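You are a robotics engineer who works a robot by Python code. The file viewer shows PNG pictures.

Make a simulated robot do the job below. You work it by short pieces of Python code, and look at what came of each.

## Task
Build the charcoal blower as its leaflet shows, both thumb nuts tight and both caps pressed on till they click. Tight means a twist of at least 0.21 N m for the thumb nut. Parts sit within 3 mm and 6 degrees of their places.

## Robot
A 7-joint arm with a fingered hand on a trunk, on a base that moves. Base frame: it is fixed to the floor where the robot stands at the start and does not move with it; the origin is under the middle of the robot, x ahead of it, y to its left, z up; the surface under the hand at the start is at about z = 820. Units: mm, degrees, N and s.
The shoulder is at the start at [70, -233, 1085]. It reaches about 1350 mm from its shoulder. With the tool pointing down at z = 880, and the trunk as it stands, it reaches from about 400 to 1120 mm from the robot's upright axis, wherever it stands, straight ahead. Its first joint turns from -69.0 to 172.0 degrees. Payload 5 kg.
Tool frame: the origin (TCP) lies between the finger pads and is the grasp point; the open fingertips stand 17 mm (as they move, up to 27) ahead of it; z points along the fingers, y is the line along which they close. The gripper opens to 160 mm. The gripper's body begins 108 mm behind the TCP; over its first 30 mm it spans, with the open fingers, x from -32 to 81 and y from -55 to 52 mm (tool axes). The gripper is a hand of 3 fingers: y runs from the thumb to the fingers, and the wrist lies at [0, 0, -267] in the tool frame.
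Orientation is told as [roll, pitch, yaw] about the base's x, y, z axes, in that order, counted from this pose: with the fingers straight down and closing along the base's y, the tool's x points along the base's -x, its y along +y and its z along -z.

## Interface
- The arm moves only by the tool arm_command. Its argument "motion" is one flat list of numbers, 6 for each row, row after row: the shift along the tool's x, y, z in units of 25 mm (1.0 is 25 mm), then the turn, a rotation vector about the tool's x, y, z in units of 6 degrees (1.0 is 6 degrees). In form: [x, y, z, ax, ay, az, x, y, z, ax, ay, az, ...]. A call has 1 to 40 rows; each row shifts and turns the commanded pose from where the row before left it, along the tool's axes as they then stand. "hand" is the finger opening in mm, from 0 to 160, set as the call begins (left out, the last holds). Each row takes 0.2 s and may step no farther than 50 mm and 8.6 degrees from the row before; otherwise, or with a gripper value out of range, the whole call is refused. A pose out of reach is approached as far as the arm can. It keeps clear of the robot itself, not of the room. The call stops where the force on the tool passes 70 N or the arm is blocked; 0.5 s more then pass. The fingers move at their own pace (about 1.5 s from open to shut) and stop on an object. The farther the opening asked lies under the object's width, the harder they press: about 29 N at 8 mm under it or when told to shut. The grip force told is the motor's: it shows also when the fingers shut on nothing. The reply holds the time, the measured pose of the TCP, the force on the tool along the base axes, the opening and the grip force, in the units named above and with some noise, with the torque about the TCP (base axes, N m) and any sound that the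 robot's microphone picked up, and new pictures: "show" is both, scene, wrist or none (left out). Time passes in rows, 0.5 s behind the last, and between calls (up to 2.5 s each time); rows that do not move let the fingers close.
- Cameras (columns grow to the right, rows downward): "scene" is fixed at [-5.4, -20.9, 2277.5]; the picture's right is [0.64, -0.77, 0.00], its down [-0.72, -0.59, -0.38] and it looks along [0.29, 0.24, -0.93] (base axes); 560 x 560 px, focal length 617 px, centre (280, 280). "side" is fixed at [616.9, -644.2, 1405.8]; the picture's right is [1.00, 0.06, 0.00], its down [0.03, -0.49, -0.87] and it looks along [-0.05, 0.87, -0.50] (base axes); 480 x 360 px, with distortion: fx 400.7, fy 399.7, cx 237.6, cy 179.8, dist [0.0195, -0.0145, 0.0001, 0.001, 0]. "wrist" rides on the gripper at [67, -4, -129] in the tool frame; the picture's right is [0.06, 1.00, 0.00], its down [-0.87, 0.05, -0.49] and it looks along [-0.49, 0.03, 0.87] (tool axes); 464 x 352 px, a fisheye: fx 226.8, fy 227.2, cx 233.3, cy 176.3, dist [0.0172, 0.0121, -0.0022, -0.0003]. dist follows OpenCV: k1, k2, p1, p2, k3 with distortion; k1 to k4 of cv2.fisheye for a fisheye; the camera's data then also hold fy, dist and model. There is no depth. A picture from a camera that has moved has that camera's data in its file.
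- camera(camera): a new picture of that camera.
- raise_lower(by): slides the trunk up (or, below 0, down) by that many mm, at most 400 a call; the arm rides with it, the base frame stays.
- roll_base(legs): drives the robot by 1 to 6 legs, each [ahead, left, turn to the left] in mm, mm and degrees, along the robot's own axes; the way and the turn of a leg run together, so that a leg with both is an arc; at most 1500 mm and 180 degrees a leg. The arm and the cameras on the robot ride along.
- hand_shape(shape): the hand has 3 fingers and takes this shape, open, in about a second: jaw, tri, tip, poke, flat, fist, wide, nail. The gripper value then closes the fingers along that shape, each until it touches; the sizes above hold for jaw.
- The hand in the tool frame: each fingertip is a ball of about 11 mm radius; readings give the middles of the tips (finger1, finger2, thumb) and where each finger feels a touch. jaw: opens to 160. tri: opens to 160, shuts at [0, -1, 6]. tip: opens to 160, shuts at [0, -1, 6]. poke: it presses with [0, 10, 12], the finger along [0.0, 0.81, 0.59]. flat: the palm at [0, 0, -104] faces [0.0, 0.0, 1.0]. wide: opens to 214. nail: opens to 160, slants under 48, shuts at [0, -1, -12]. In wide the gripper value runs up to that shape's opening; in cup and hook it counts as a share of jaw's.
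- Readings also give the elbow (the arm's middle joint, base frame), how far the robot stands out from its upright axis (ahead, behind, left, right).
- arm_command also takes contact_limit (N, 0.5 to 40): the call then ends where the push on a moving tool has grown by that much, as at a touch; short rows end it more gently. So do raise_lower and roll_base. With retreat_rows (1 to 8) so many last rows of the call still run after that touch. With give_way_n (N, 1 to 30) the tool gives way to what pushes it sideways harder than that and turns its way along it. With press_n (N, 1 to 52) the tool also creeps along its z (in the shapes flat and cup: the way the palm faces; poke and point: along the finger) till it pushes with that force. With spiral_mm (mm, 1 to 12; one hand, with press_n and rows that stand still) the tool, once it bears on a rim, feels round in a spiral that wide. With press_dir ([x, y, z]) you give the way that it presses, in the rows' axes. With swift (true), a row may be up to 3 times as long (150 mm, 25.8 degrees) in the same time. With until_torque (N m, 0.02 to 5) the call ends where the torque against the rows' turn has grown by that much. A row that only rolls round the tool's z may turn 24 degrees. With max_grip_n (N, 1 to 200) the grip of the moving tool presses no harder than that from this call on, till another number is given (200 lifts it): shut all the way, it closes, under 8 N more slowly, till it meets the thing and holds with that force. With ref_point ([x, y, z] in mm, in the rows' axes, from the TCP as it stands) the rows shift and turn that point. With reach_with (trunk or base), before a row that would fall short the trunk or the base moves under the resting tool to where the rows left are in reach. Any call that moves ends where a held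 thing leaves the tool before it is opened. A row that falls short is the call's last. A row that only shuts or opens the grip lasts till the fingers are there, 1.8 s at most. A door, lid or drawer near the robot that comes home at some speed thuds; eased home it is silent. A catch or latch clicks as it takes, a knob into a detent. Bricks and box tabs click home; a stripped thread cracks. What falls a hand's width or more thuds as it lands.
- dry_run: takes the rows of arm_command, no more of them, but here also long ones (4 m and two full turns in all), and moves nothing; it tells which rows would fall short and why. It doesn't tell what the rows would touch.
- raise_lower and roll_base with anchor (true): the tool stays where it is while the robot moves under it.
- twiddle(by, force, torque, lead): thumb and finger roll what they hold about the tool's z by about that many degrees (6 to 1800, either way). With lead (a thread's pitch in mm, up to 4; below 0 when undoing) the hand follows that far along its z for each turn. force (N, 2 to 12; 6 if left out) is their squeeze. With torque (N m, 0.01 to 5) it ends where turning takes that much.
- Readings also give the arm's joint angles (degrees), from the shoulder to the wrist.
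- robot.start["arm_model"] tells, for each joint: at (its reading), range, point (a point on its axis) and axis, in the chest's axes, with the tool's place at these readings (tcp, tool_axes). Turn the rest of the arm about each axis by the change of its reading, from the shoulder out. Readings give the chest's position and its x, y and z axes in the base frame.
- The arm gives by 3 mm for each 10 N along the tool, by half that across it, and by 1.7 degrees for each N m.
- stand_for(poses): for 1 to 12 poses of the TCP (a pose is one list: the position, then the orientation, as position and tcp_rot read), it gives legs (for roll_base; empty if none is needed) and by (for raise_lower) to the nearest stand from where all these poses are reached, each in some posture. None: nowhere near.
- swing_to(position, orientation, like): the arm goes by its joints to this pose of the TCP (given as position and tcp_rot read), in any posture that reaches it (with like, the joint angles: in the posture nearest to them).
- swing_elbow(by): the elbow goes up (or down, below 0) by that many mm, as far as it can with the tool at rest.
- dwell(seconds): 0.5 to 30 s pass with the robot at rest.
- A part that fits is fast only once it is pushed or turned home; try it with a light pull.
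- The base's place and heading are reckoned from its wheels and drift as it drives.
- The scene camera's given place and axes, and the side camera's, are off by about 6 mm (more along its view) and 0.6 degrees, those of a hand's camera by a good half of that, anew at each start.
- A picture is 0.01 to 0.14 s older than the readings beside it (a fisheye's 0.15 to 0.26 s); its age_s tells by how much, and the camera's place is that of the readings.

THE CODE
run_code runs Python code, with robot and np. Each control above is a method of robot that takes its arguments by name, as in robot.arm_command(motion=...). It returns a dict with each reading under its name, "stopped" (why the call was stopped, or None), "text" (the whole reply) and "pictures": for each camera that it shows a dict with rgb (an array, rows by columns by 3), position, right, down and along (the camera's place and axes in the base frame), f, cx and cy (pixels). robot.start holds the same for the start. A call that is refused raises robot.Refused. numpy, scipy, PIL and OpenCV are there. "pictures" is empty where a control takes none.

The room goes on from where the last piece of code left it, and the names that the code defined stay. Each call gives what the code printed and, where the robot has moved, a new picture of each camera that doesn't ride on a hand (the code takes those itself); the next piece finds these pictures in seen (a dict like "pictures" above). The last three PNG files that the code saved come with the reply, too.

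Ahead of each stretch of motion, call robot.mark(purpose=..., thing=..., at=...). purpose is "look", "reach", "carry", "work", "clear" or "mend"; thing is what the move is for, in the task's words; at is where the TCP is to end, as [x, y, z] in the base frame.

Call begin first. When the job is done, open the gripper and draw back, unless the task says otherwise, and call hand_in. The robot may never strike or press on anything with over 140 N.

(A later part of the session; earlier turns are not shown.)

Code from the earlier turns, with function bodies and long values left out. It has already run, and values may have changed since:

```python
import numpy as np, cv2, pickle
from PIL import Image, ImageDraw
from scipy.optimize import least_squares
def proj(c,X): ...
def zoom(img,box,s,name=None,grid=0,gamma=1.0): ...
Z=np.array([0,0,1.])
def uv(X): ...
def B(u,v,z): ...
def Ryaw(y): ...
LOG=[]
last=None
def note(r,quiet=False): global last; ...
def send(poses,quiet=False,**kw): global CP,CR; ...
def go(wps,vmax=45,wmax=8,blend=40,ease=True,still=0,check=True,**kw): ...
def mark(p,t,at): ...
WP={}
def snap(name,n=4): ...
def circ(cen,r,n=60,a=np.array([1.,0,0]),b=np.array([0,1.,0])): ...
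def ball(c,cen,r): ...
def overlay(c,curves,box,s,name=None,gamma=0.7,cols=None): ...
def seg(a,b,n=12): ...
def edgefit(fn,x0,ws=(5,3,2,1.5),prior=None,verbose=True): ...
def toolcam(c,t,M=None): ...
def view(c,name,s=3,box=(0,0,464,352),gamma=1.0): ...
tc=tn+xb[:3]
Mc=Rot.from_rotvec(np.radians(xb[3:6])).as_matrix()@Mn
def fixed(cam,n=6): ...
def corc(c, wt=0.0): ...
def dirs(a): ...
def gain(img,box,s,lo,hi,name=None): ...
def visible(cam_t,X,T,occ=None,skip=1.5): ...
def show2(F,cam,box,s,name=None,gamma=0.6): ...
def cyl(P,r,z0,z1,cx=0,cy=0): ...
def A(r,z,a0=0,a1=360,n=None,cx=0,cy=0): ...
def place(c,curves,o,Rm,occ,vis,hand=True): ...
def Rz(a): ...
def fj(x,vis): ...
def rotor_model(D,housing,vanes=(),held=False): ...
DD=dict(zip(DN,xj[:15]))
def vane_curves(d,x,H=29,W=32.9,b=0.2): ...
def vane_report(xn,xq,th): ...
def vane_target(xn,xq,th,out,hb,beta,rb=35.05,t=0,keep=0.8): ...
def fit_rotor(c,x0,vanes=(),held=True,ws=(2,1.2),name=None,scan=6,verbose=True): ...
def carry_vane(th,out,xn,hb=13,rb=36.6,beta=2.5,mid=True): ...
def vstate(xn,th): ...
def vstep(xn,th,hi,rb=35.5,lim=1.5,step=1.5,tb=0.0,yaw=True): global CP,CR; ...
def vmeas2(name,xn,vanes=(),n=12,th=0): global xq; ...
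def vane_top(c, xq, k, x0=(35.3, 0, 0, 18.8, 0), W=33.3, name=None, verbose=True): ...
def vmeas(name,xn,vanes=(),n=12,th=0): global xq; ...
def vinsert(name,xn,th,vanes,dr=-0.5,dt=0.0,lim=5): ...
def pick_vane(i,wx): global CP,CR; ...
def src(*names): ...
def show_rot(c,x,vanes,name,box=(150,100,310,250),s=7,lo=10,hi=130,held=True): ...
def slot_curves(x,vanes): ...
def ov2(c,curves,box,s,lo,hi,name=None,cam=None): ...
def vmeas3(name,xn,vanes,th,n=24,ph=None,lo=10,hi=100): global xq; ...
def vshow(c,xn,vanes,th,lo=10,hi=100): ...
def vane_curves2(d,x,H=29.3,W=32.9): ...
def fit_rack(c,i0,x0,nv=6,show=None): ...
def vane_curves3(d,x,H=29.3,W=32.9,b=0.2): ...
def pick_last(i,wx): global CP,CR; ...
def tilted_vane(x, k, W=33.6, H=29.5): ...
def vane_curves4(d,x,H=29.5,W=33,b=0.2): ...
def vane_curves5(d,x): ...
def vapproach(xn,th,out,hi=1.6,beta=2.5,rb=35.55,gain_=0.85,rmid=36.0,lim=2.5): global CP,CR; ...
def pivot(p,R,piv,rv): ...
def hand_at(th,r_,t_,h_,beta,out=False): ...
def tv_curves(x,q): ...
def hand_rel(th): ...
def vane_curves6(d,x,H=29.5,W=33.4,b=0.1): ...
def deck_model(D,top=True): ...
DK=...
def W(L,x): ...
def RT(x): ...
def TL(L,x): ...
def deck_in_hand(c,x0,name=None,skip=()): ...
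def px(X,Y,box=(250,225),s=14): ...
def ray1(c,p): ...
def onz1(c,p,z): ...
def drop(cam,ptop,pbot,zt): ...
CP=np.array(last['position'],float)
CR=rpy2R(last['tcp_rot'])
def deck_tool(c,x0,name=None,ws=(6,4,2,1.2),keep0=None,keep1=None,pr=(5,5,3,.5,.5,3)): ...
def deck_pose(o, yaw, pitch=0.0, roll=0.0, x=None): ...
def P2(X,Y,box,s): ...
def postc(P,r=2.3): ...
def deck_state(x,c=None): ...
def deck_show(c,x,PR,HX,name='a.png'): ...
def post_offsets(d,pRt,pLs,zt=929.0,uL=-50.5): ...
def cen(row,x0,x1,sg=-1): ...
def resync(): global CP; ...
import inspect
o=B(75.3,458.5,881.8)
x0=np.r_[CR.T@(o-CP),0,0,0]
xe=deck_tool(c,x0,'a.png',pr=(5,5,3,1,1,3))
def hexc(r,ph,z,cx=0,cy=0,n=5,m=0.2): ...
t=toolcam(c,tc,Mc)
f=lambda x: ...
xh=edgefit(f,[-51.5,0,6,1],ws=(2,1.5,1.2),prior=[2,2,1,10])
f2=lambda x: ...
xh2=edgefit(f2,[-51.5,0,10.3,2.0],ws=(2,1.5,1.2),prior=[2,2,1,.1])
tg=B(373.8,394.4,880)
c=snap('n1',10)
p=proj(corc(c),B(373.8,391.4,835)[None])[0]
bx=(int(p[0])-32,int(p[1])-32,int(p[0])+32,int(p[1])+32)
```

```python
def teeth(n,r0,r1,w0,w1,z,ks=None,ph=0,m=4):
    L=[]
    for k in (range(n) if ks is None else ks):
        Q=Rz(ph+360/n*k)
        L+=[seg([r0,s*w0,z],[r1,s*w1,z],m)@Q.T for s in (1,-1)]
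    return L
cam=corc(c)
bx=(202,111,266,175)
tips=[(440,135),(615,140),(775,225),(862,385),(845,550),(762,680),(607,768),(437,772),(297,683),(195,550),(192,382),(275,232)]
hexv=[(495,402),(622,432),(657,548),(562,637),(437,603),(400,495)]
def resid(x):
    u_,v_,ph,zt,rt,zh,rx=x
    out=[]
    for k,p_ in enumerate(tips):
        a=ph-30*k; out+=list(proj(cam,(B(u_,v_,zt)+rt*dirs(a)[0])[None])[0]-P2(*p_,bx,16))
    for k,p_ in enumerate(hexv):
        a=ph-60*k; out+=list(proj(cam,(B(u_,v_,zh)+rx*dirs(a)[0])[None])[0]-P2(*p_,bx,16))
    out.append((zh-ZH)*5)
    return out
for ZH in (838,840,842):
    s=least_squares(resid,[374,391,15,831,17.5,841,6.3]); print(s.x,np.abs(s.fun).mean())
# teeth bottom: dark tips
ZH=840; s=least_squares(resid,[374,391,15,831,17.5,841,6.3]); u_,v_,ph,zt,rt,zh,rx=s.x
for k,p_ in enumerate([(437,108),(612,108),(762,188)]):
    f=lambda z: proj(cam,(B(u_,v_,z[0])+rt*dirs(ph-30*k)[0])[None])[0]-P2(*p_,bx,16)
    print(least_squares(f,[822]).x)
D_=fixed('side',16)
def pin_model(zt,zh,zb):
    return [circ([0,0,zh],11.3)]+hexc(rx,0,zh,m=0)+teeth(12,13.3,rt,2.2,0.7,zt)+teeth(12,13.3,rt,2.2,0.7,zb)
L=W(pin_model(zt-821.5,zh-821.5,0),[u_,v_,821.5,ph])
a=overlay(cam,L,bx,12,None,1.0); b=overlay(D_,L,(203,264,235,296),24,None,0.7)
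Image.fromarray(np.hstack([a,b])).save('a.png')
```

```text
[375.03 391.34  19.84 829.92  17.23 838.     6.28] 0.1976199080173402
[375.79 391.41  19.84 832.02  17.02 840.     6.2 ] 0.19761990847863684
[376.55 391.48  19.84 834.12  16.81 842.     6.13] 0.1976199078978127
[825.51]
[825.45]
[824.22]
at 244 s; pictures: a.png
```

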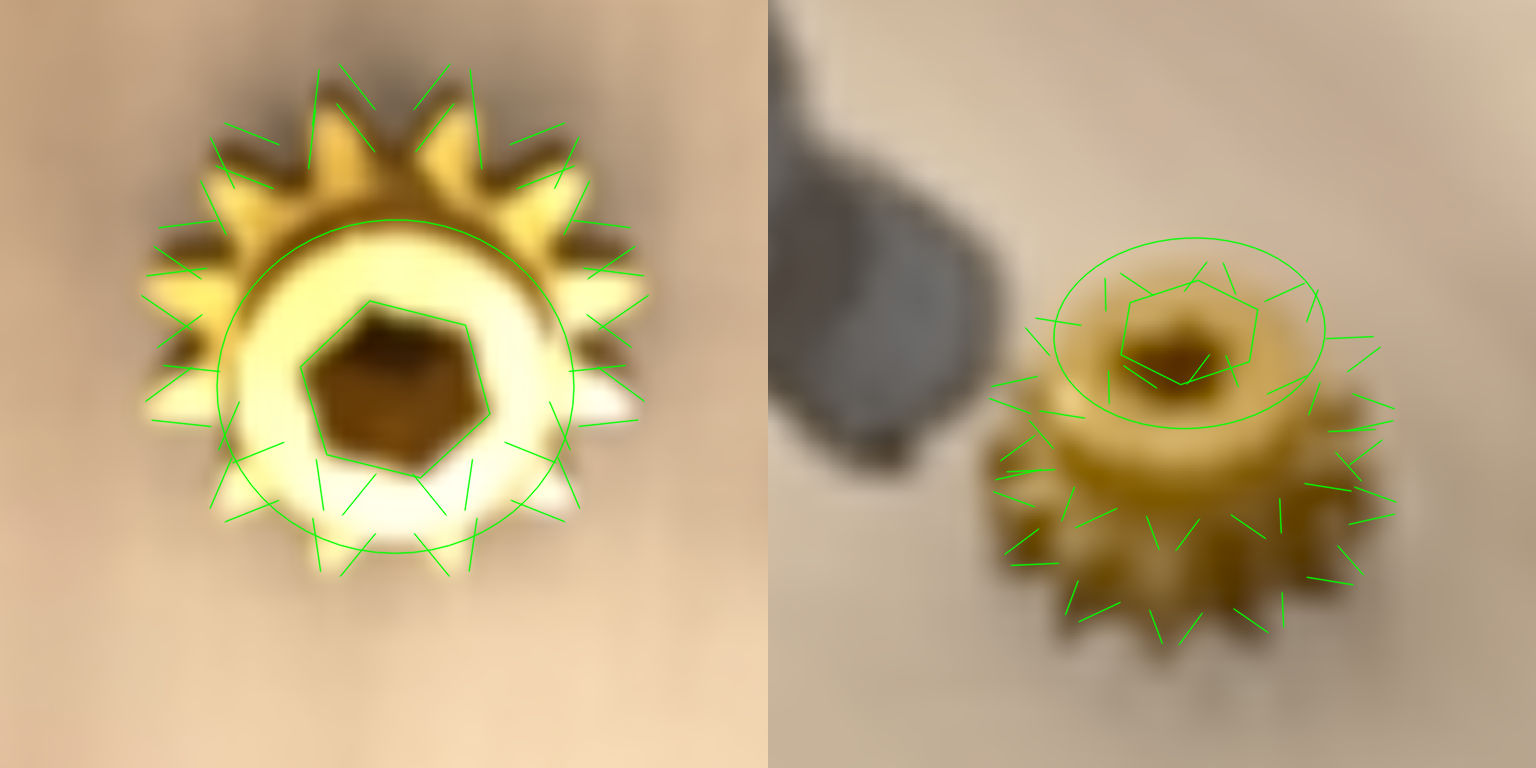

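```python
print(LOG[-1].keys())
for i,l in enumerate(LOG):
    T=np.array(l['fingertips'])
    if T[0,2]<-3: print(i,l.get('time'),l.get('opening'),l.get('grip force'),T.tolist(),uv(np.array(l['position'])))
for k,w_ in WP.items():
    if 'tips' in w_ and w_['tips'][0,2]<-3: print(k,w_['tips'].tolist())
print(LOG[-1]['text'])
p=proj(D_,np.array(CP)[None])[0]; print(p)
Image.fromarray(zoom(D_['rgb'],(175,215,265,300),14,gamma=0.55)).save('a.png')
```

```text
dict_keys(['stopped', 'text', 't', 'position', 'tcp_rot', 'contact_force', 'mean force', 'torque', 'grip_width', 'grasp_force', 'shape', 'fingertips', 'joint angles', 'elbow', "joints allow a turn about the tool's z of", 'trunk travel left (down, up)', 'robot x, y, heading', 'stands out', 'chest position', 'chest axes', 'cmd'])
16 None None None [[15.2, 14.8, -13.2], [-14.8, 15.1, -12.5], [-0.2, -18.0, -15.6]] [-411.41  371.61  889.1 ]
r2 [[15.2, 14.8, -13.2], [-14.8, 15.1, -12.5], [-0.2, -18.0, -15.6]]
t: 244.0
position: [541.9, -38.5, 880.2]
tcp_rot: [-0.1, 0.1, 130.7]
contact_force: [0.7, 0.3, -0.8]
mean force: [0.45, 0.52, -0.61]
torque: [-0.02, 0.01, 0.0]
grip_width: 54.2
grasp_force: 0.1
shape: jaw
fingertips: [[14.8, 37.7, 8.3], [-14.9, 37.6, 7.5], [0.1, -40.2, 4.3]]
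joint angles: [104.4, 81.6, -123.0, 121.2, -72.9, -8.2, -60.1]
elbow: [393.7, -415.8, 1375.9]
joints allow a turn about the tool's z of: [230.0, -110.0]
trunk travel left (down, up): [-755.0, 185.0]
robot x, y, heading: [-185.9, 143.9, 32.7]
stands out: [601.0, 280.0, 280.0, 881.0]
chest position: [-178.4, 139.4, 1366.3]
chest axes: [[0.841, 0.541, -0.0024], [-0.541, 0.841, 0.0059], [0.0052, -0.0037, 1.0]]
[220.3  260.81]
at 244 s; pictures: a.png
```

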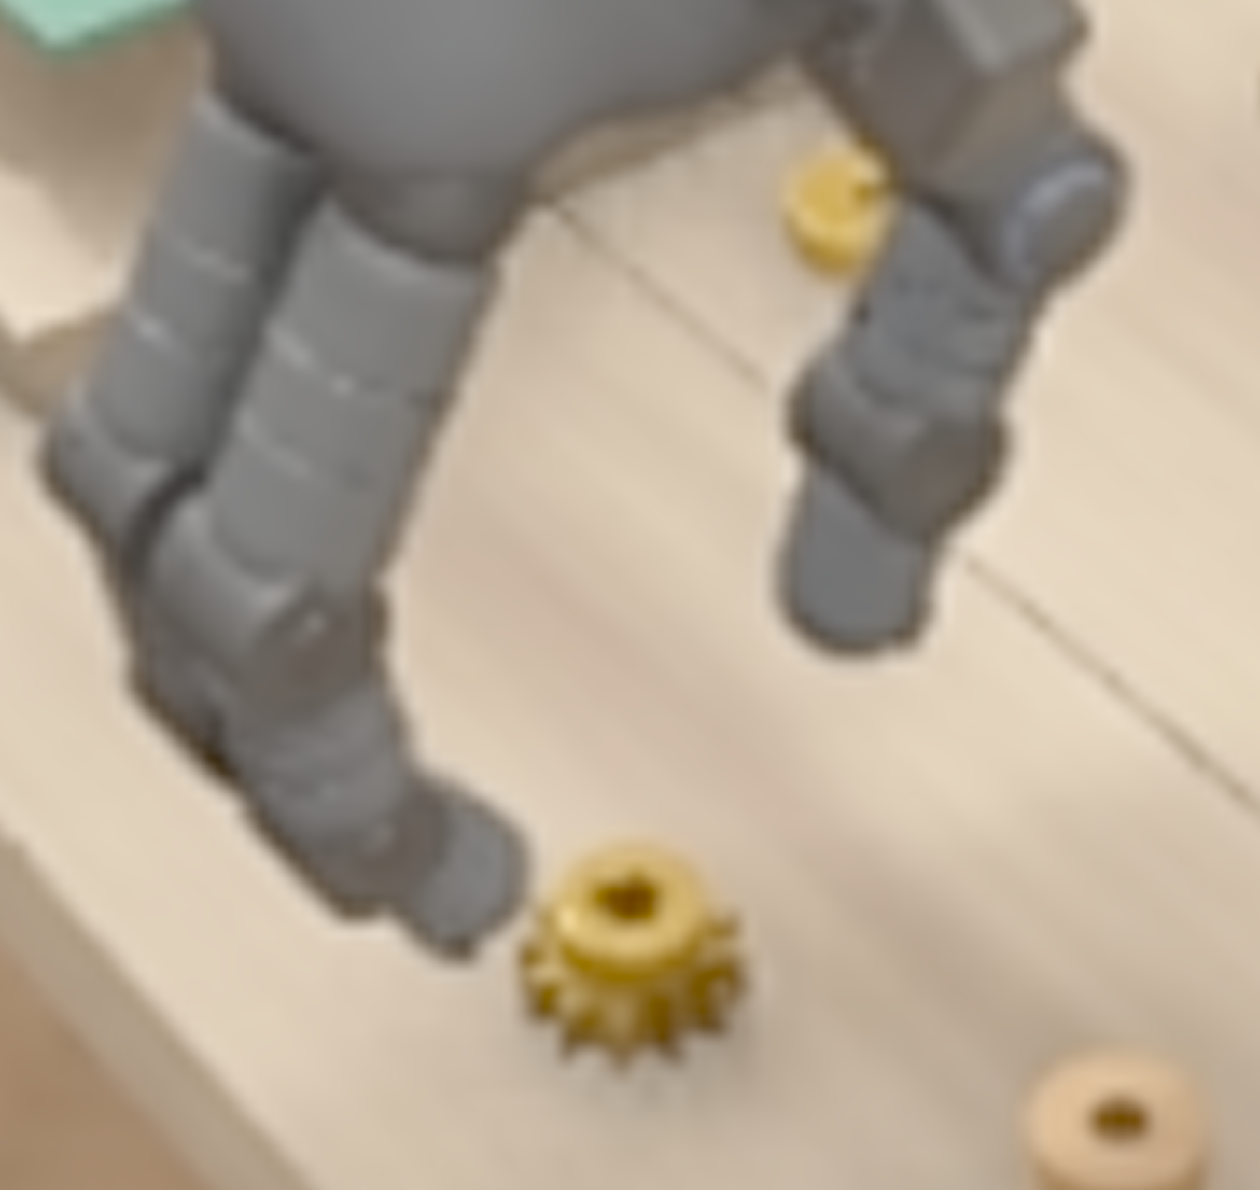

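```python
print(LOG[16]['text'])
w_=WP['r2']; t=toolcam(w_,tc,Mc)
Image.fromarray(zoom(w_['rgb'],(150,110,320,240),9,gamma=0.55)).save('a.png')
for i in (14,15,17,18): print(i,LOG[i]['shape'],LOG[i]['grip_width'],LOG[i]['fingertips'])
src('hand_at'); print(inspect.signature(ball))
# tips vs opening and grip in the log
for l in LOG:
    if l['grasp_force']>3 and l['grip_width']>6 and l['grip_width']<30: print(l['t'],l['grip_width'],l['grasp_force'],l['fingertips'],[ (k,v) for k,v in l.items() if 'touch' in k])
```

```text
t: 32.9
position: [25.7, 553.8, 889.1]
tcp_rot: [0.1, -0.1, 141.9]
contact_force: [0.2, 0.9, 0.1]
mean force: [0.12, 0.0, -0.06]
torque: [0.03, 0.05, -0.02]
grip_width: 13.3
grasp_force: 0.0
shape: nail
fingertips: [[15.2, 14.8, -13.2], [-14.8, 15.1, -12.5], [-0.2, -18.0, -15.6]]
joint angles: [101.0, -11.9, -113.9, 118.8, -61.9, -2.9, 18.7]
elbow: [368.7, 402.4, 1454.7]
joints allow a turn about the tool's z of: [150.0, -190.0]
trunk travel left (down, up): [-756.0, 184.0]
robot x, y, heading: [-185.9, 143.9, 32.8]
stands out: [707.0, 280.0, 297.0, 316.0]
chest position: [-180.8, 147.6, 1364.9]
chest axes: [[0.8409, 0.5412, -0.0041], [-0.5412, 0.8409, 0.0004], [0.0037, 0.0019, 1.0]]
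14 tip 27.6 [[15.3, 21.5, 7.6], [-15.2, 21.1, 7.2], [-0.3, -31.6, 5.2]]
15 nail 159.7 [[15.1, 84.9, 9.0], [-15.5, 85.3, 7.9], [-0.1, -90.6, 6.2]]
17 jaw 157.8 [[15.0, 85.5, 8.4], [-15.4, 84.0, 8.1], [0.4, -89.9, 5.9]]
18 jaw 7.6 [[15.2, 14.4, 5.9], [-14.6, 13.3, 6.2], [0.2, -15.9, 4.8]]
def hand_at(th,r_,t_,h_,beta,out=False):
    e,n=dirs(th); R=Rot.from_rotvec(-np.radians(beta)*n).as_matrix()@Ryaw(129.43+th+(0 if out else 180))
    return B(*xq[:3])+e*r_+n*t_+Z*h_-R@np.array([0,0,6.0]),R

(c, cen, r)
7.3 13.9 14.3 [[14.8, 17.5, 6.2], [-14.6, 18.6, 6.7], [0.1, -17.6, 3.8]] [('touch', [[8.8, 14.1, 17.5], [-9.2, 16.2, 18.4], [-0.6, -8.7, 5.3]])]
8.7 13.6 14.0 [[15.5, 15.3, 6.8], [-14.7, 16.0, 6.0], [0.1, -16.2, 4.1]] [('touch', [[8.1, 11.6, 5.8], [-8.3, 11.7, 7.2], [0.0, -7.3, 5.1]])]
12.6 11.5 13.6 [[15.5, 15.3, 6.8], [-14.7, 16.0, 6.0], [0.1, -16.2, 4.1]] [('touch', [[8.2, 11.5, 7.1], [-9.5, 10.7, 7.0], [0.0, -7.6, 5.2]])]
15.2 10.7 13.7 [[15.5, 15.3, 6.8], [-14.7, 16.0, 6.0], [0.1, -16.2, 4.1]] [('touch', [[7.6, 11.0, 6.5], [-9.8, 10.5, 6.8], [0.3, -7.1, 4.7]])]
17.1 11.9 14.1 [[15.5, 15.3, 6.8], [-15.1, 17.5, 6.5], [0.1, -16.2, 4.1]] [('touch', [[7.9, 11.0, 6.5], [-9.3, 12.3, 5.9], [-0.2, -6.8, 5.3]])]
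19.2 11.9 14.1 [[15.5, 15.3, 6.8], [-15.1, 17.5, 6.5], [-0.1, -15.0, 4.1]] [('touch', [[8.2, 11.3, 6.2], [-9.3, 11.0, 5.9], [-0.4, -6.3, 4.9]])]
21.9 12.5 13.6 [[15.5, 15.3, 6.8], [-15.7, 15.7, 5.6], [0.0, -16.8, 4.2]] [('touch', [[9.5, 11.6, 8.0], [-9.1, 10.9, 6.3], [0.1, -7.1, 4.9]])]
at 244 s; pictures: a.png
```

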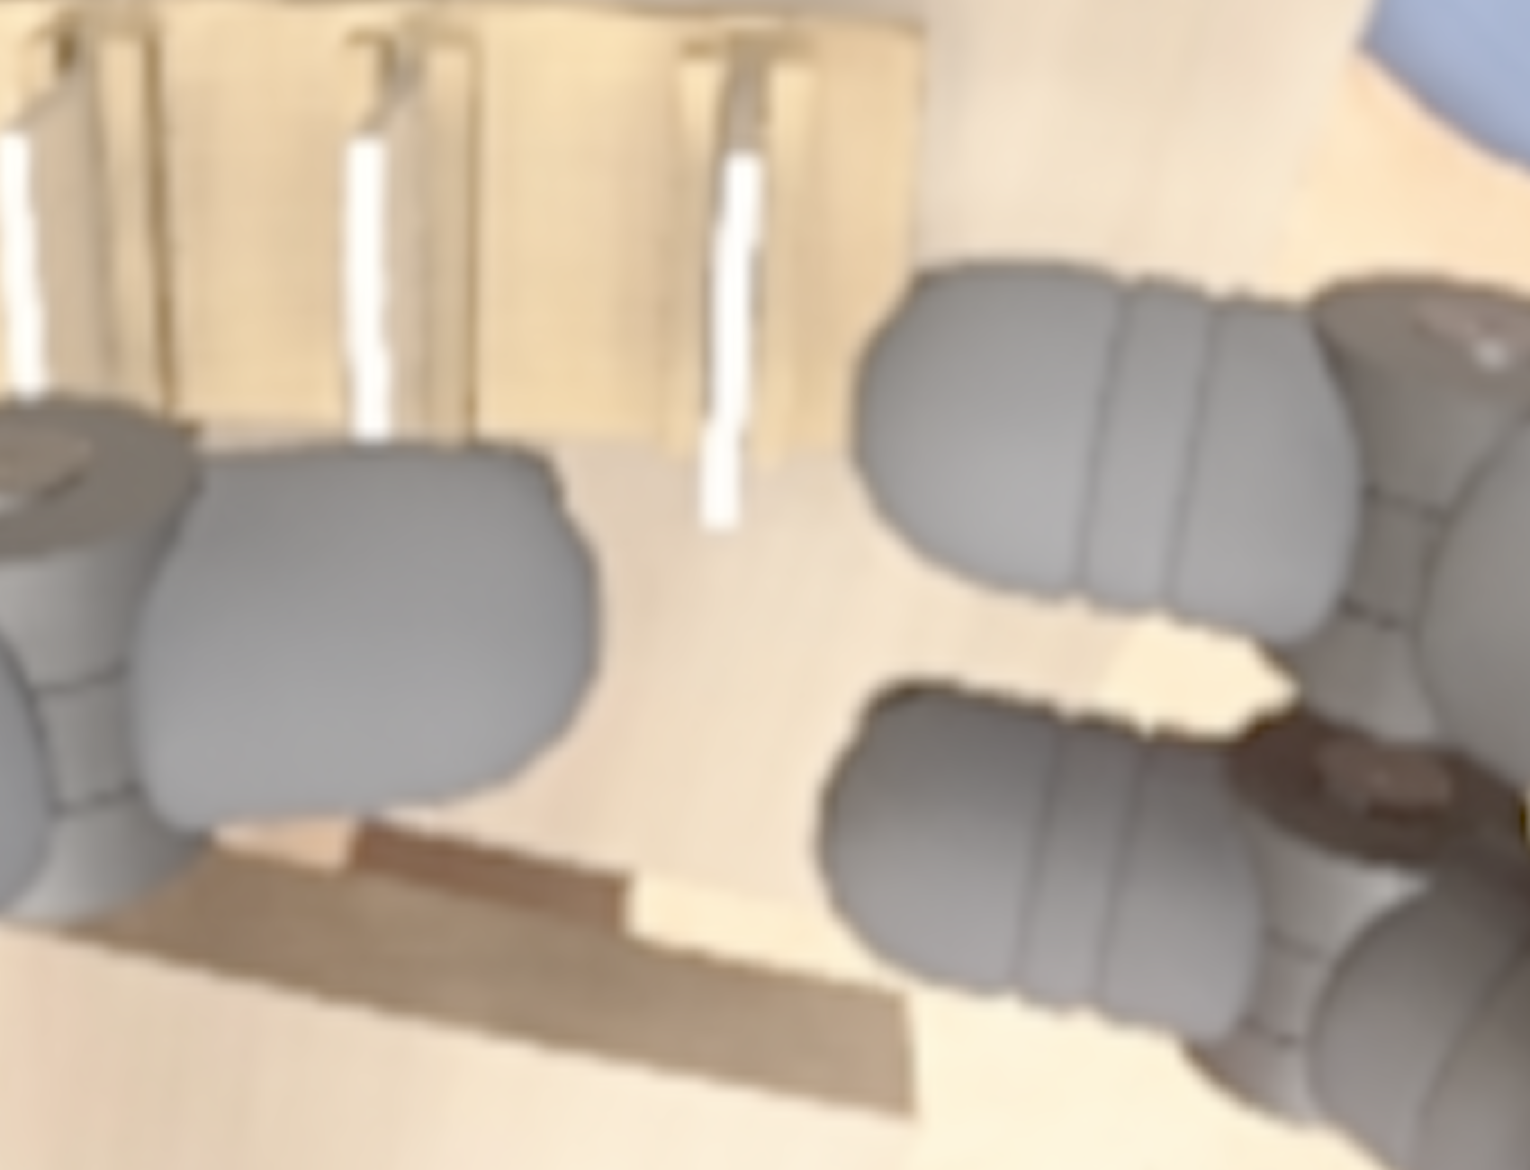

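```python
for i,l in enumerate(LOG):
    if l['t']>185 and 'touch' in l:
        T=np.array(l['fingertips']); s=''
        for a_,b_ in zip(T,l['touch']):
            if b_ is None or len(b_)<3: s+=' | -'; continue
            d=np.array(b_)-a_; s+=' | %s r%.1f el%.0f'%(np.round(d,1).tolist(),np.linalg.norm(d),np.degrees(np.arcsin(d[2]/np.linalg.norm(d))))
        print(i,l['t'],'z',l['position'][2],'w',l['grip_width'],'g',l['grasp_force'],'Fz',l.get('mean force',l['contact_force'])[2],s, l['stopped'])
```

```text
100 188.5 z 904.7 w 0.4 g 5.5 Fz -0.23  | [-1.2, -8.0, 3.4] r8.8 el23 | [1.6, -8.8, -1.8] r9.1 el-11 | [1.0, 9.4, 0.5] r9.5 el3 None
101 190.0 z 895.9 w 0.4 g 5.2 Fz -0.04  | [-1.4, -7.9, 3.8] r8.9 el25 | [0.5, -7.2, -1.1] r7.3 el-9 | [0.8, 9.2, 0.4] r9.2 el2 None
102 191.5 z 887.5 w 0.5 g 6.4 Fz 1.0  | [-0.4, -8.1, 3.1] r8.7 el21 | [-1.9, -3.3, 0.3] r3.8 el5 | [0.0, 8.9, 0.4] r8.9 el3 None
103 192.6 z 887.1 w 4.2 g 0.0 Fz 0.8  | - | [-9.3, 3.2, 1.4] r9.9 el8 | - None
108 202.7 z 842.2 w 119.2 g 29.2 Fz 0.8  | [-0.8, -7.1, -0.2] r7.1 el-2 | [-0.1, -8.5, -0.5] r8.5 el-3 | [0.5, 9.7, 1.4] r9.8 el8 None
111 207.8 z 851.4 w 109.3 g 0.1 Fz 6.15  | - | - | [1.1, -6.9, 12.7] r14.5 el61 None
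112 211.1 z 853.3 w 109.6 g 0.0 Fz 0.19  | - | - | [1.6, 11.8, 0.1] r11.9 el0 None
115 215.3 z 837.3 w 139.5 g 0.1 Fz 0.49  | - | [0.2, 6.8, 11.3] r13.2 el59 | - None
116 216.5 z 837.8 w 123.7 g 16.9 Fz 5.47  | [0.3, -3.9, 2.3] r4.5 el30 | [-0.2, -4.7, 2.5] r5.3 el28 | [0.3, 7.9, -1.3] r8.0 el-9 None
117 218.0 z 843.8 w 123.1 g 15.7 Fz -3.71  | [-0.8, -6.5, -0.7] r6.6 el-6 | [-0.4, -7.8, -0.6] r7.8 el-4 | [0.9, 9.4, -1.0] r9.5 el-6 None
118 219.3 z 856.2 w 122.9 g 15.6 Fz -3.37  | [-0.9, -7.8, -2.3] r8.2 el-16 | [0.6, -8.3, -0.9] r8.4 el-6 | [-0.2, 8.9, -0.4] r8.9 el-3 None
119 220.5 z 856.1 w 122.9 g 16.0 Fz -3.91  | [-0.2, -7.8, -1.5] r7.9 el-11 | [-0.3, -8.3, 0.4] r8.3 el3 | [0.3, 8.6, -1.3] r8.7 el-9 None
120 221.7 z 838.6 w 122.3 g 16.1 Fz -0.9  | [-0.7, -7.3, -0.2] r7.3 el-2 | [-0.2, -8.0, 0.4] r8.0 el3 | [0.3, 8.5, -0.5] r8.5 el-3 None
121 223.6 z 837.3 w 132.4 g 0.1 Fz 7.1  | [1.6, 6.7, 9.8] r12.0 el55 | [-0.3, 6.0, 10.7] r12.3 el61 | [-0.4, -8.2, 10.5] r13.3 el52 None
122 224.7 z 836.8 w 123.2 g 27.4 Fz 9.4  | [0.1, -4.9, 0.6] r4.9 el7 | [0.3, -4.4, 1.3] r4.6 el16 | [-1.4, 5.7, 1.4] r6.0 el13 None
123 226.5 z 856.6 w 122.3 g 27.7 Fz -4.12  | [-0.1, -6.3, -1.9] r6.6 el-17 | [0.0, -7.7, -1.1] r7.8 el-8 | [0.2, 9.4, -1.1] r9.5 el-7 None
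124 227.5 z 856.6 w 122.3 g 28.0 Fz -3.68  | [-0.9, -5.7, -2.2] r6.2 el-21 | [0.1, -7.5, -0.5] r7.5 el-4 | [-0.3, 8.7, -1.4] r8.8 el-9 None
125 230.6 z 949.2 w 122.4 g 27.9 Fz -4.03  | [-0.2, -6.7, -3.0] r7.3 el-24 | [-0.2, -7.4, 0.2] r7.4 el2 | [0.5, 9.1, -1.4] r9.2 el-9 None
126 232.7 z 941.4 w 122.4 g 28.3 Fz -3.44  | [-0.3, -6.6, -2.4] r7.0 el-20 | [-0.4, -7.2, 0.3] r7.2 el2 | [0.5, 9.1, -0.8] r9.1 el-5 None
127 234.5 z 930.6 w 122.3 g 27.9 Fz -4.16  | [-0.6, -6.4, -3.3] r7.2 el-27 | [0.8, -7.2, 0.0] r7.2 el0 | [0.1, 9.0, -0.3] r9.0 el-2 None
128 237.8 z 884.8 w 121.9 g 28.5 Fz -3.3  | [-0.1, -6.2, -3.6] r7.2 el-30 | [-0.3, -9.0, -1.3] r9.1 el-8 | [0.2, 7.4, -0.9] r7.5 el-7 stopped in row 14: the force on the tool changed by as much as was asked; the commanded pose now lies on the row's line, as far along as the tool got
at 244 s; pictures: none, as the robot has not moved
```

```python
note(robot.hand_shape(shape='nail'))
R=Ryaw(134.3); pc=B(374.9,391.3,0); tg=pc-R[:,1]*1.6+Z*846
mark('reach','pinion',tg-Z*25)
r=go([(tg+Z*12,R),(tg,R)],vmax=8,blend=5,still=3,hand=42)
c=snap('n2',10)
L=W(pin_model(8,16,0),[374.9,391.3,821.7,19.84])
ov2(c,L,(150,100,320,240),8,0,255,'a.png')
D_=fixed('side',10); Image.fromarray(zoom(D_['rgb'],(175,225,265,305),14,gamma=0.55)).save('b.png')
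```

```text
t=244.9 uv=[373.69 394.42 880.2 ] rot=[-0.1, 0.1, 130.7] F=[0.0, -1.1, -0.8] T=[-0.01, -0.01, -0.02] w=159.9 g=0.0 stop=None
   tips [[15.0, 90.2, 7.1], [-15.7, 89.6, 7.4], [0.2, -89.4, 6.3]] J [104.4, 81.6, -123.0, 121.2, -72.8, -8.3, -60.1] []
t=247.2 uv=[374.99 392.06 847.7 ] rot=[0.2, -0.1, 134.4] F=[-0.4, -0.2, 0.0] T=[-0.02, -0.03, -0.02] w=46.9 g=0.0 stop=None
   tips [[15.3, 31.5, -11.6], [-15.3, 31.3, -13.1], [0.0, -36.9, -7.9]] J [100.9, 80.6, -123.9, 119.4, -69.0, -9.8, -65.2] ['mean force: [0.01, -0.24, 0.17]', "joints allow a turn about the tool's z of: [230.0, -100.0]"]
   meas-cmd [ 0.22 -0.83  1.7 ] [-0.07  0.21  0.1 ]
at 247 s; pictures: scene, side, a.png, b.png
```

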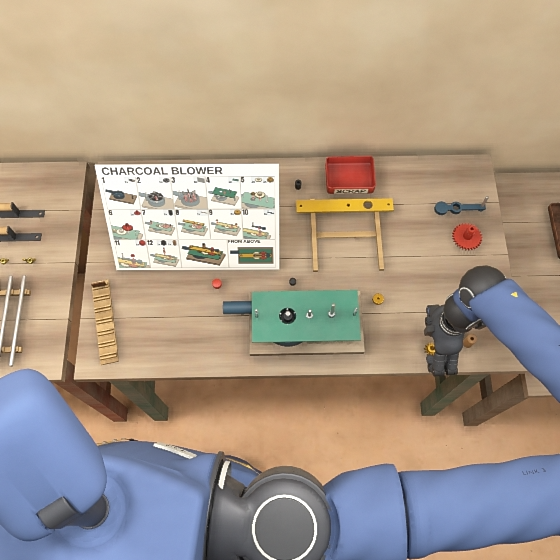

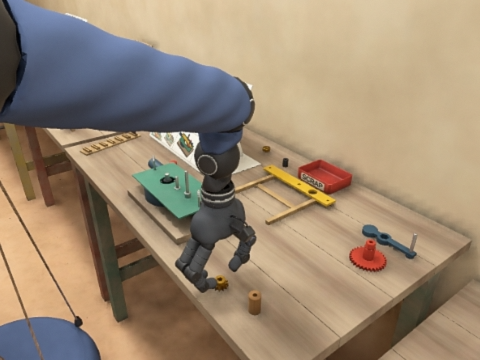

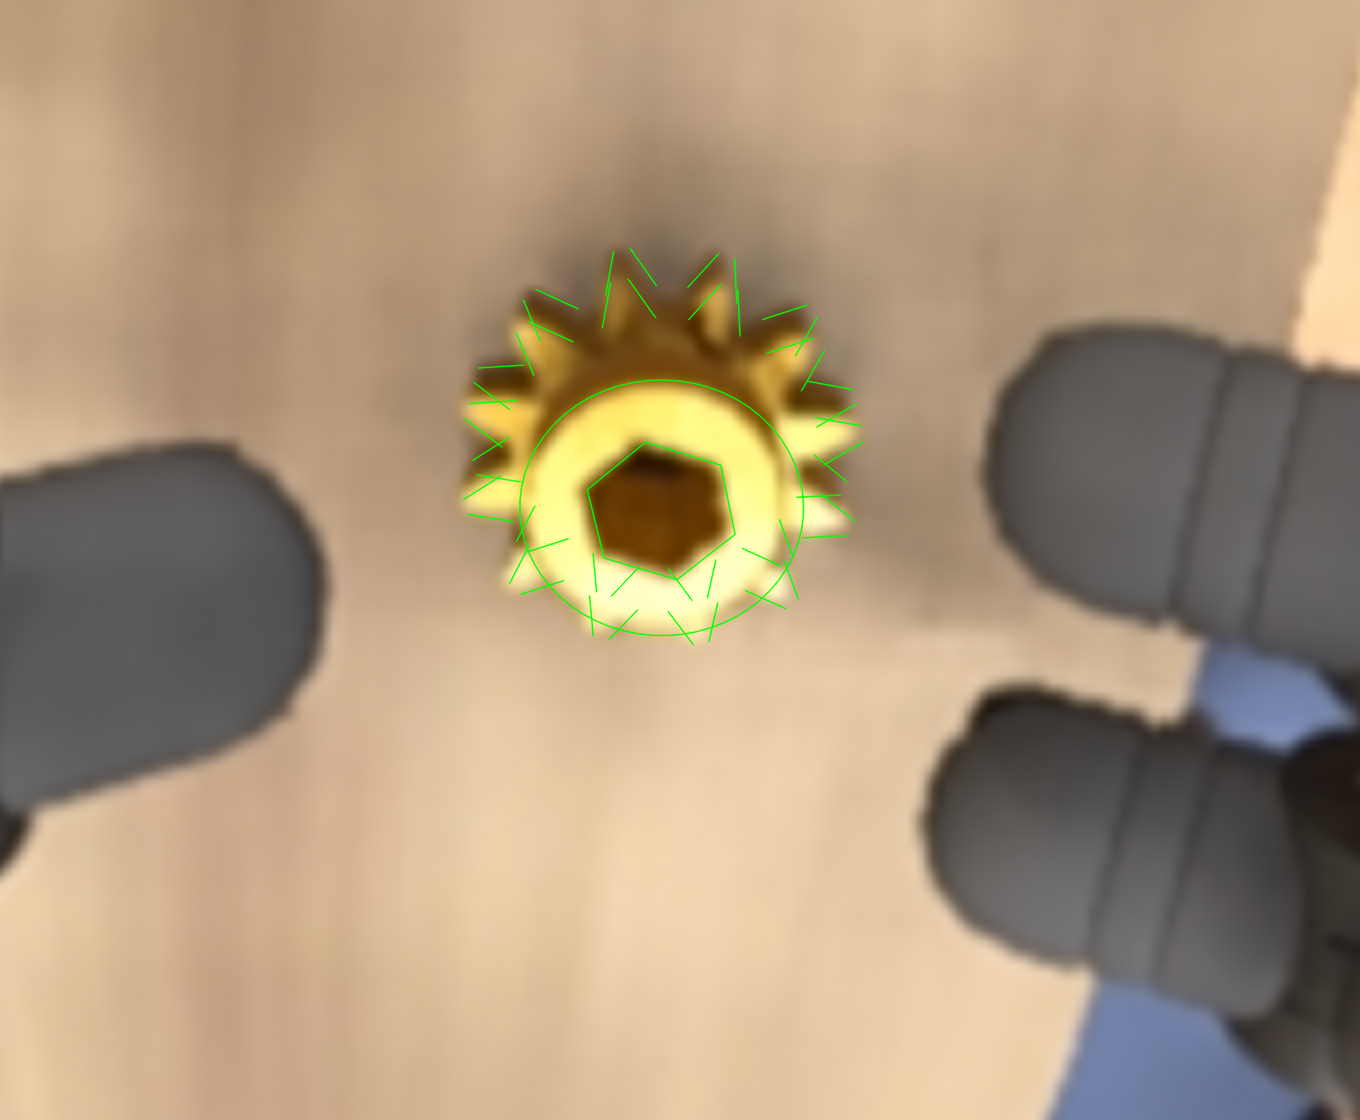

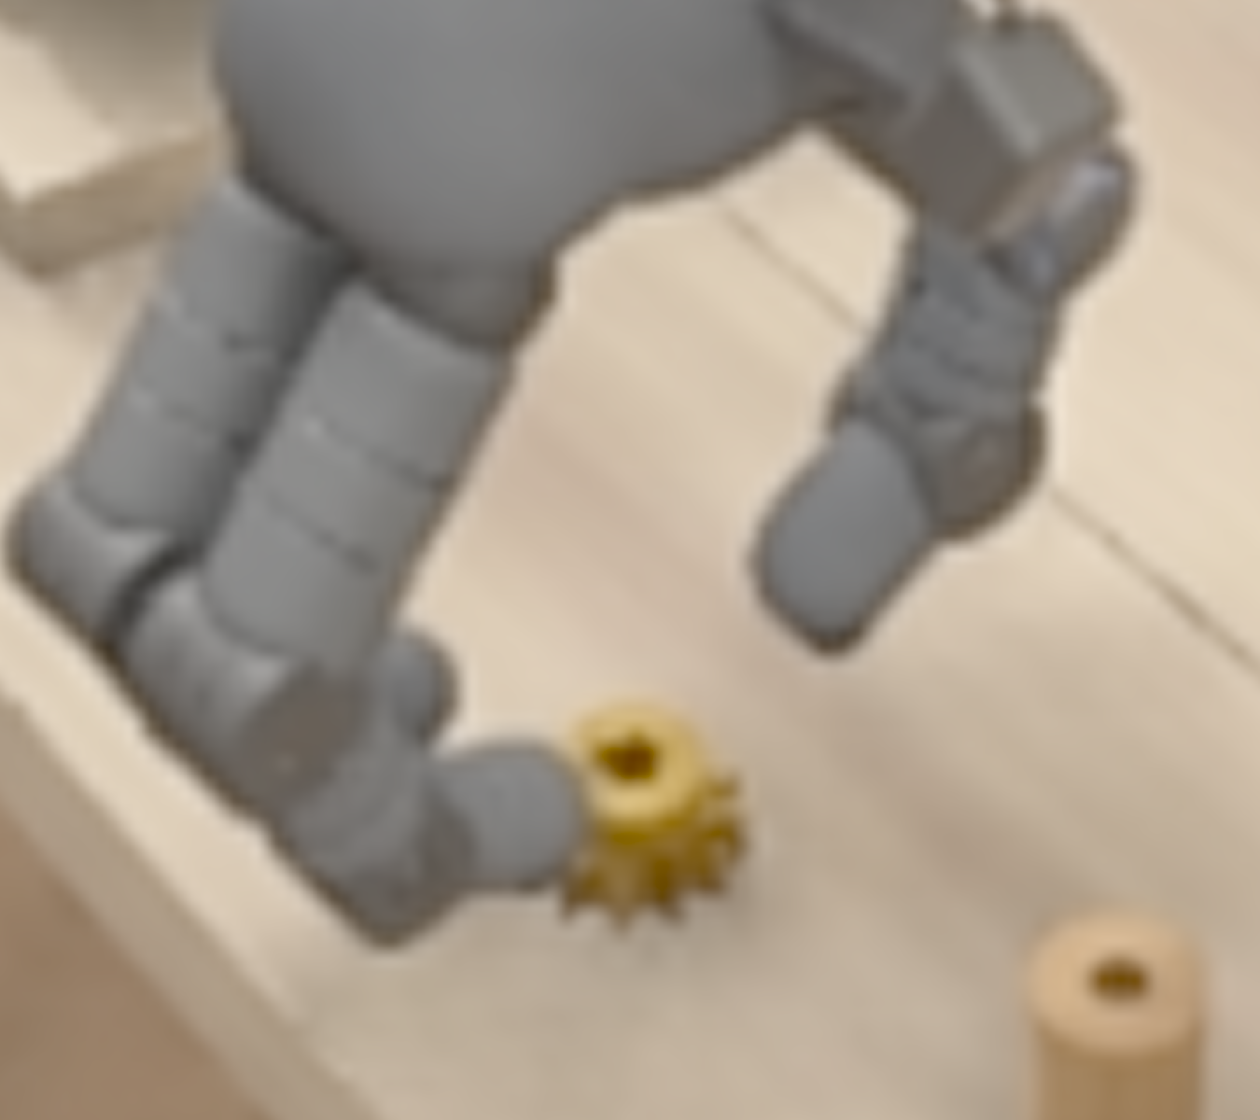

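```python
p0=CP.copy()
ps=[(p0-Z*d,CR) for d in (6,13,18,21,23,24.5,26,27.5,29,30.5)]
r=send(ps,contact_limit=2.5)
print(r['text'])
if r['stopped']: resync()
print(uv(CP))
c=snap('n3',8)
ov2(c,L,(150,100,320,240),8,0,255,'a.png')
```

```text
t=249.9 uv=[376.35 391.98 818.9 ] rot=[0.2, -0.1, 134.4] F=[0.3, -0.2, -0.9] T=[-0.02, 0.02, -0.03] w=39.7 g=0.1 stop=stopped in row 10: the force on the tool changed by as much as was asked; the commanded pose now lies on the row's line, as far along as the tool got
   tips [[15.0, 32.1, -12.0], [-15.3, 31.8, -11.4], [0.6, -33.3, -13.1]] J [96.1, 80.0, -121.8, 118.1, -66.7, -11.1, -66.1] ["joints allow a turn about the tool's z of: [240.0, -100.0]", "stopped in row 10: the force on the tool changed by as much as was asked; the commanded pose now lies on the row's line, as far along as the tool got"]
   meas-cmd [ 1.58 -0.91  3.4 ] [-0.07  0.21  0.1 ]
t: 249.9
position: [541.8, -41.7, 818.9]
tcp_rot: [0.2, -0.1, 134.4]
contact_force: [0.3, -0.2, -0.9]
torque: [-0.02, 0.02, -0.03]
grip_width: 39.7
grasp_force: 0.1
shape: nail
fingertips: [[15.0, 32.1, -12.0], [-15.3, 31.8, -11.4], [0.6, -33.3, -13.1]]
joint angles: [96.1, 80.0, -121.8, 118.1, -66.7, -11.1, -66.1]
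elbow: [402.6, -401.4, 1357.8]
joints allow a turn about the tool's z of: [240.0, -100.0]
trunk travel left (down, up): [-754.0, 186.0]
robot x, y, heading: [-185.9, 143.9, 32.8]
stands out: [605.0, 280.0, 280.0, 878.0]
chest position: [-179.1, 141.1, 1363.1]
chest axes: [[0.8409, 0.5412, -0.0026], [-0.5412, 0.8409, 0.006], [0.0054, -0.0037, 1.0]]
stopped in row 10: the force on the tool changed by as much as was asked; the commanded pose now lies on the row's line, as far along as the tool got
[374.76 392.89 819.63]
at 250 s; pictures: scene, side, a.png
```

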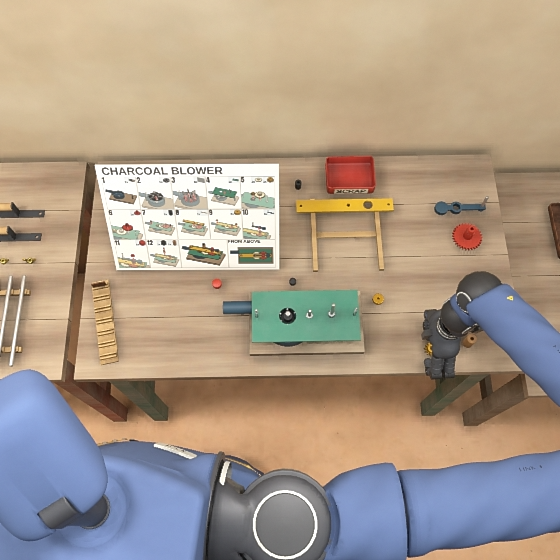

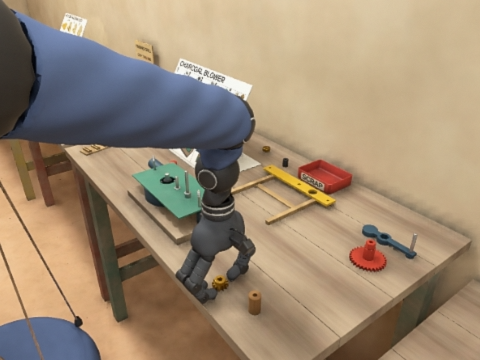

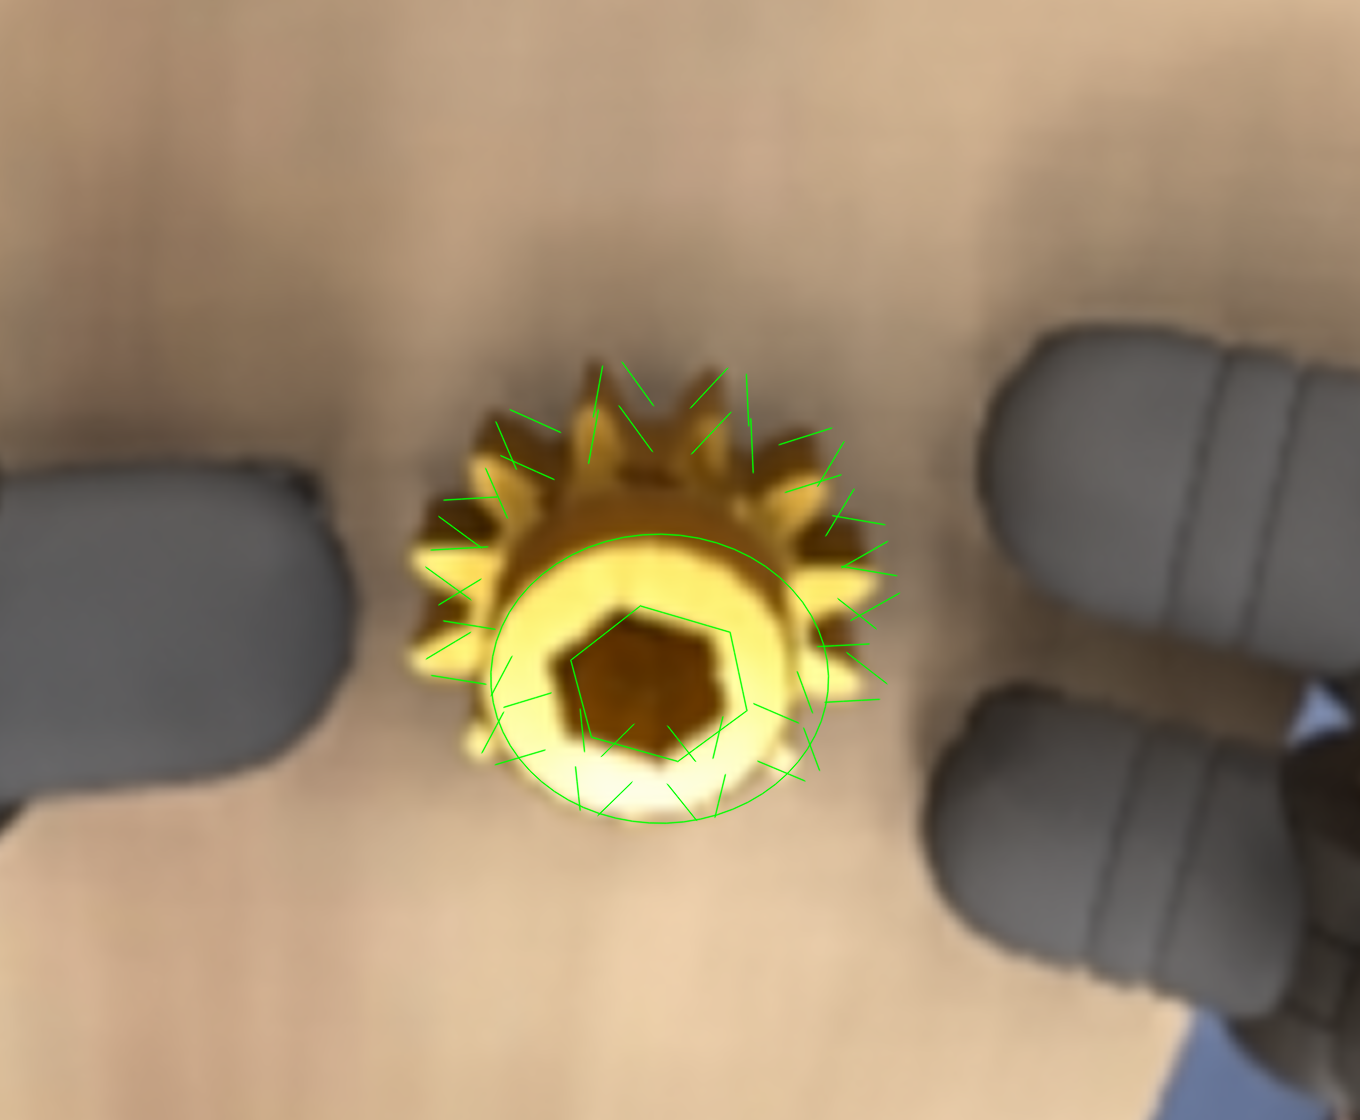

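```python
mark('reach','pinion',CP)
r=send([(CP,CR)]*5,hand=0,max_grip_n=7,press_n=3)
print(r['text']); resync(); print(uv(CP))
def tch(l=None):
    l=last if l is None else l
    if 'touch' not in l: print('no touch'); return
    s=''
    for a_,b_ in zip(np.array(l['fingertips']),l['touch']):
        if b_ is None or len(b_)<3: s+=' | -'; continue
        d=np.array(b_)-a_; s+=' | at %s d%s r%.1f el%.0f'%(b_,np.round(d,1).tolist(),np.linalg.norm(d),np.degrees(np.arcsin(d[2]/np.linalg.norm(d))))
    print(s)
tch()
c=snap('n4',8)
ov2(c,L,(150,100,320,240),8,0,255,'a.png')
```

```text
t=252.6 uv=[375.47 392.96 818.  ] rot=[0.1, -0.1, 134.4] F=[-0.6, 0.3, 1.4] T=[0.03, -0.02, 0.0] w=22.3 g=7.0 stop=None
   tips [[14.9, 21.1, -11.7], [-14.9, 20.8, -11.5], [0.4, -24.0, -14.5]] J [95.9, 80.0, -121.7, 118.0, -66.5, -11.1, -66.2] ['mean force: [-0.12, 0.28, 3.11]', 'touch: [[10.5, 13.1, -6.3], [-12.2, 12.8, -10.0], [-1.1, -16.2, -9.3]]', "joints allow a turn about the tool's z of: [240.0, -100.0]"]
   meas-cmd [ 0.7   0.07 -1.63] [0.   0.14 0.1 ]
t: 252.6
position: [542.0, -40.4, 818.0]
tcp_rot: [0.1, -0.1, 134.4]
contact_force: [-0.6, 0.3, 1.4]
mean force: [-0.12, 0.28, 3.11]
torque: [0.03, -0.02, 0.0]
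grip_width: 22.3
grasp_force: 7.0
shape: nail
fingertips: [[14.9, 21.1, -11.7], [-14.9, 20.8, -11.5], [0.4, -24.0, -14.5]]
touch: [[10.5, 13.1, -6.3], [-12.2, 12.8, -10.0], [-1.1, -16.2, -9.3]]
joint angles: [95.9, 80.0, -121.7, 118.0, -66.5, -11.1, -66.2]
elbow: [402.6, -401.4, 1357.8]
joints allow a turn about the tool's z of: [240.0, -100.0]
trunk travel left (down, up): [-754.0, 186.0]
robot x, y, heading: [-185.9, 143.9, 32.8]
stands out: [601.0, 280.0, 280.0, 877.0]
chest position: [-179.4, 141.3, 1363.1]
chest axes: [[0.8409, 0.5412, -0.0025], [-0.5412, 0.8409, 0.0058], [0.0052, -0.0035, 1.0]]
[374.76 392.89 818.42]
 | at [10.5, 13.1, -6.3] d[-4.4, -8.0, 5.4] r10.6 el31 | at [-12.2, 12.8, -10.0] d[2.7, -8.0, 1.5] r8.6 el10 | at [-1.1, -16.2, -9.3] d[-1.5, 7.8, 5.2] r9.5 el33
at 253 s; pictures: scene, side, a.png
```

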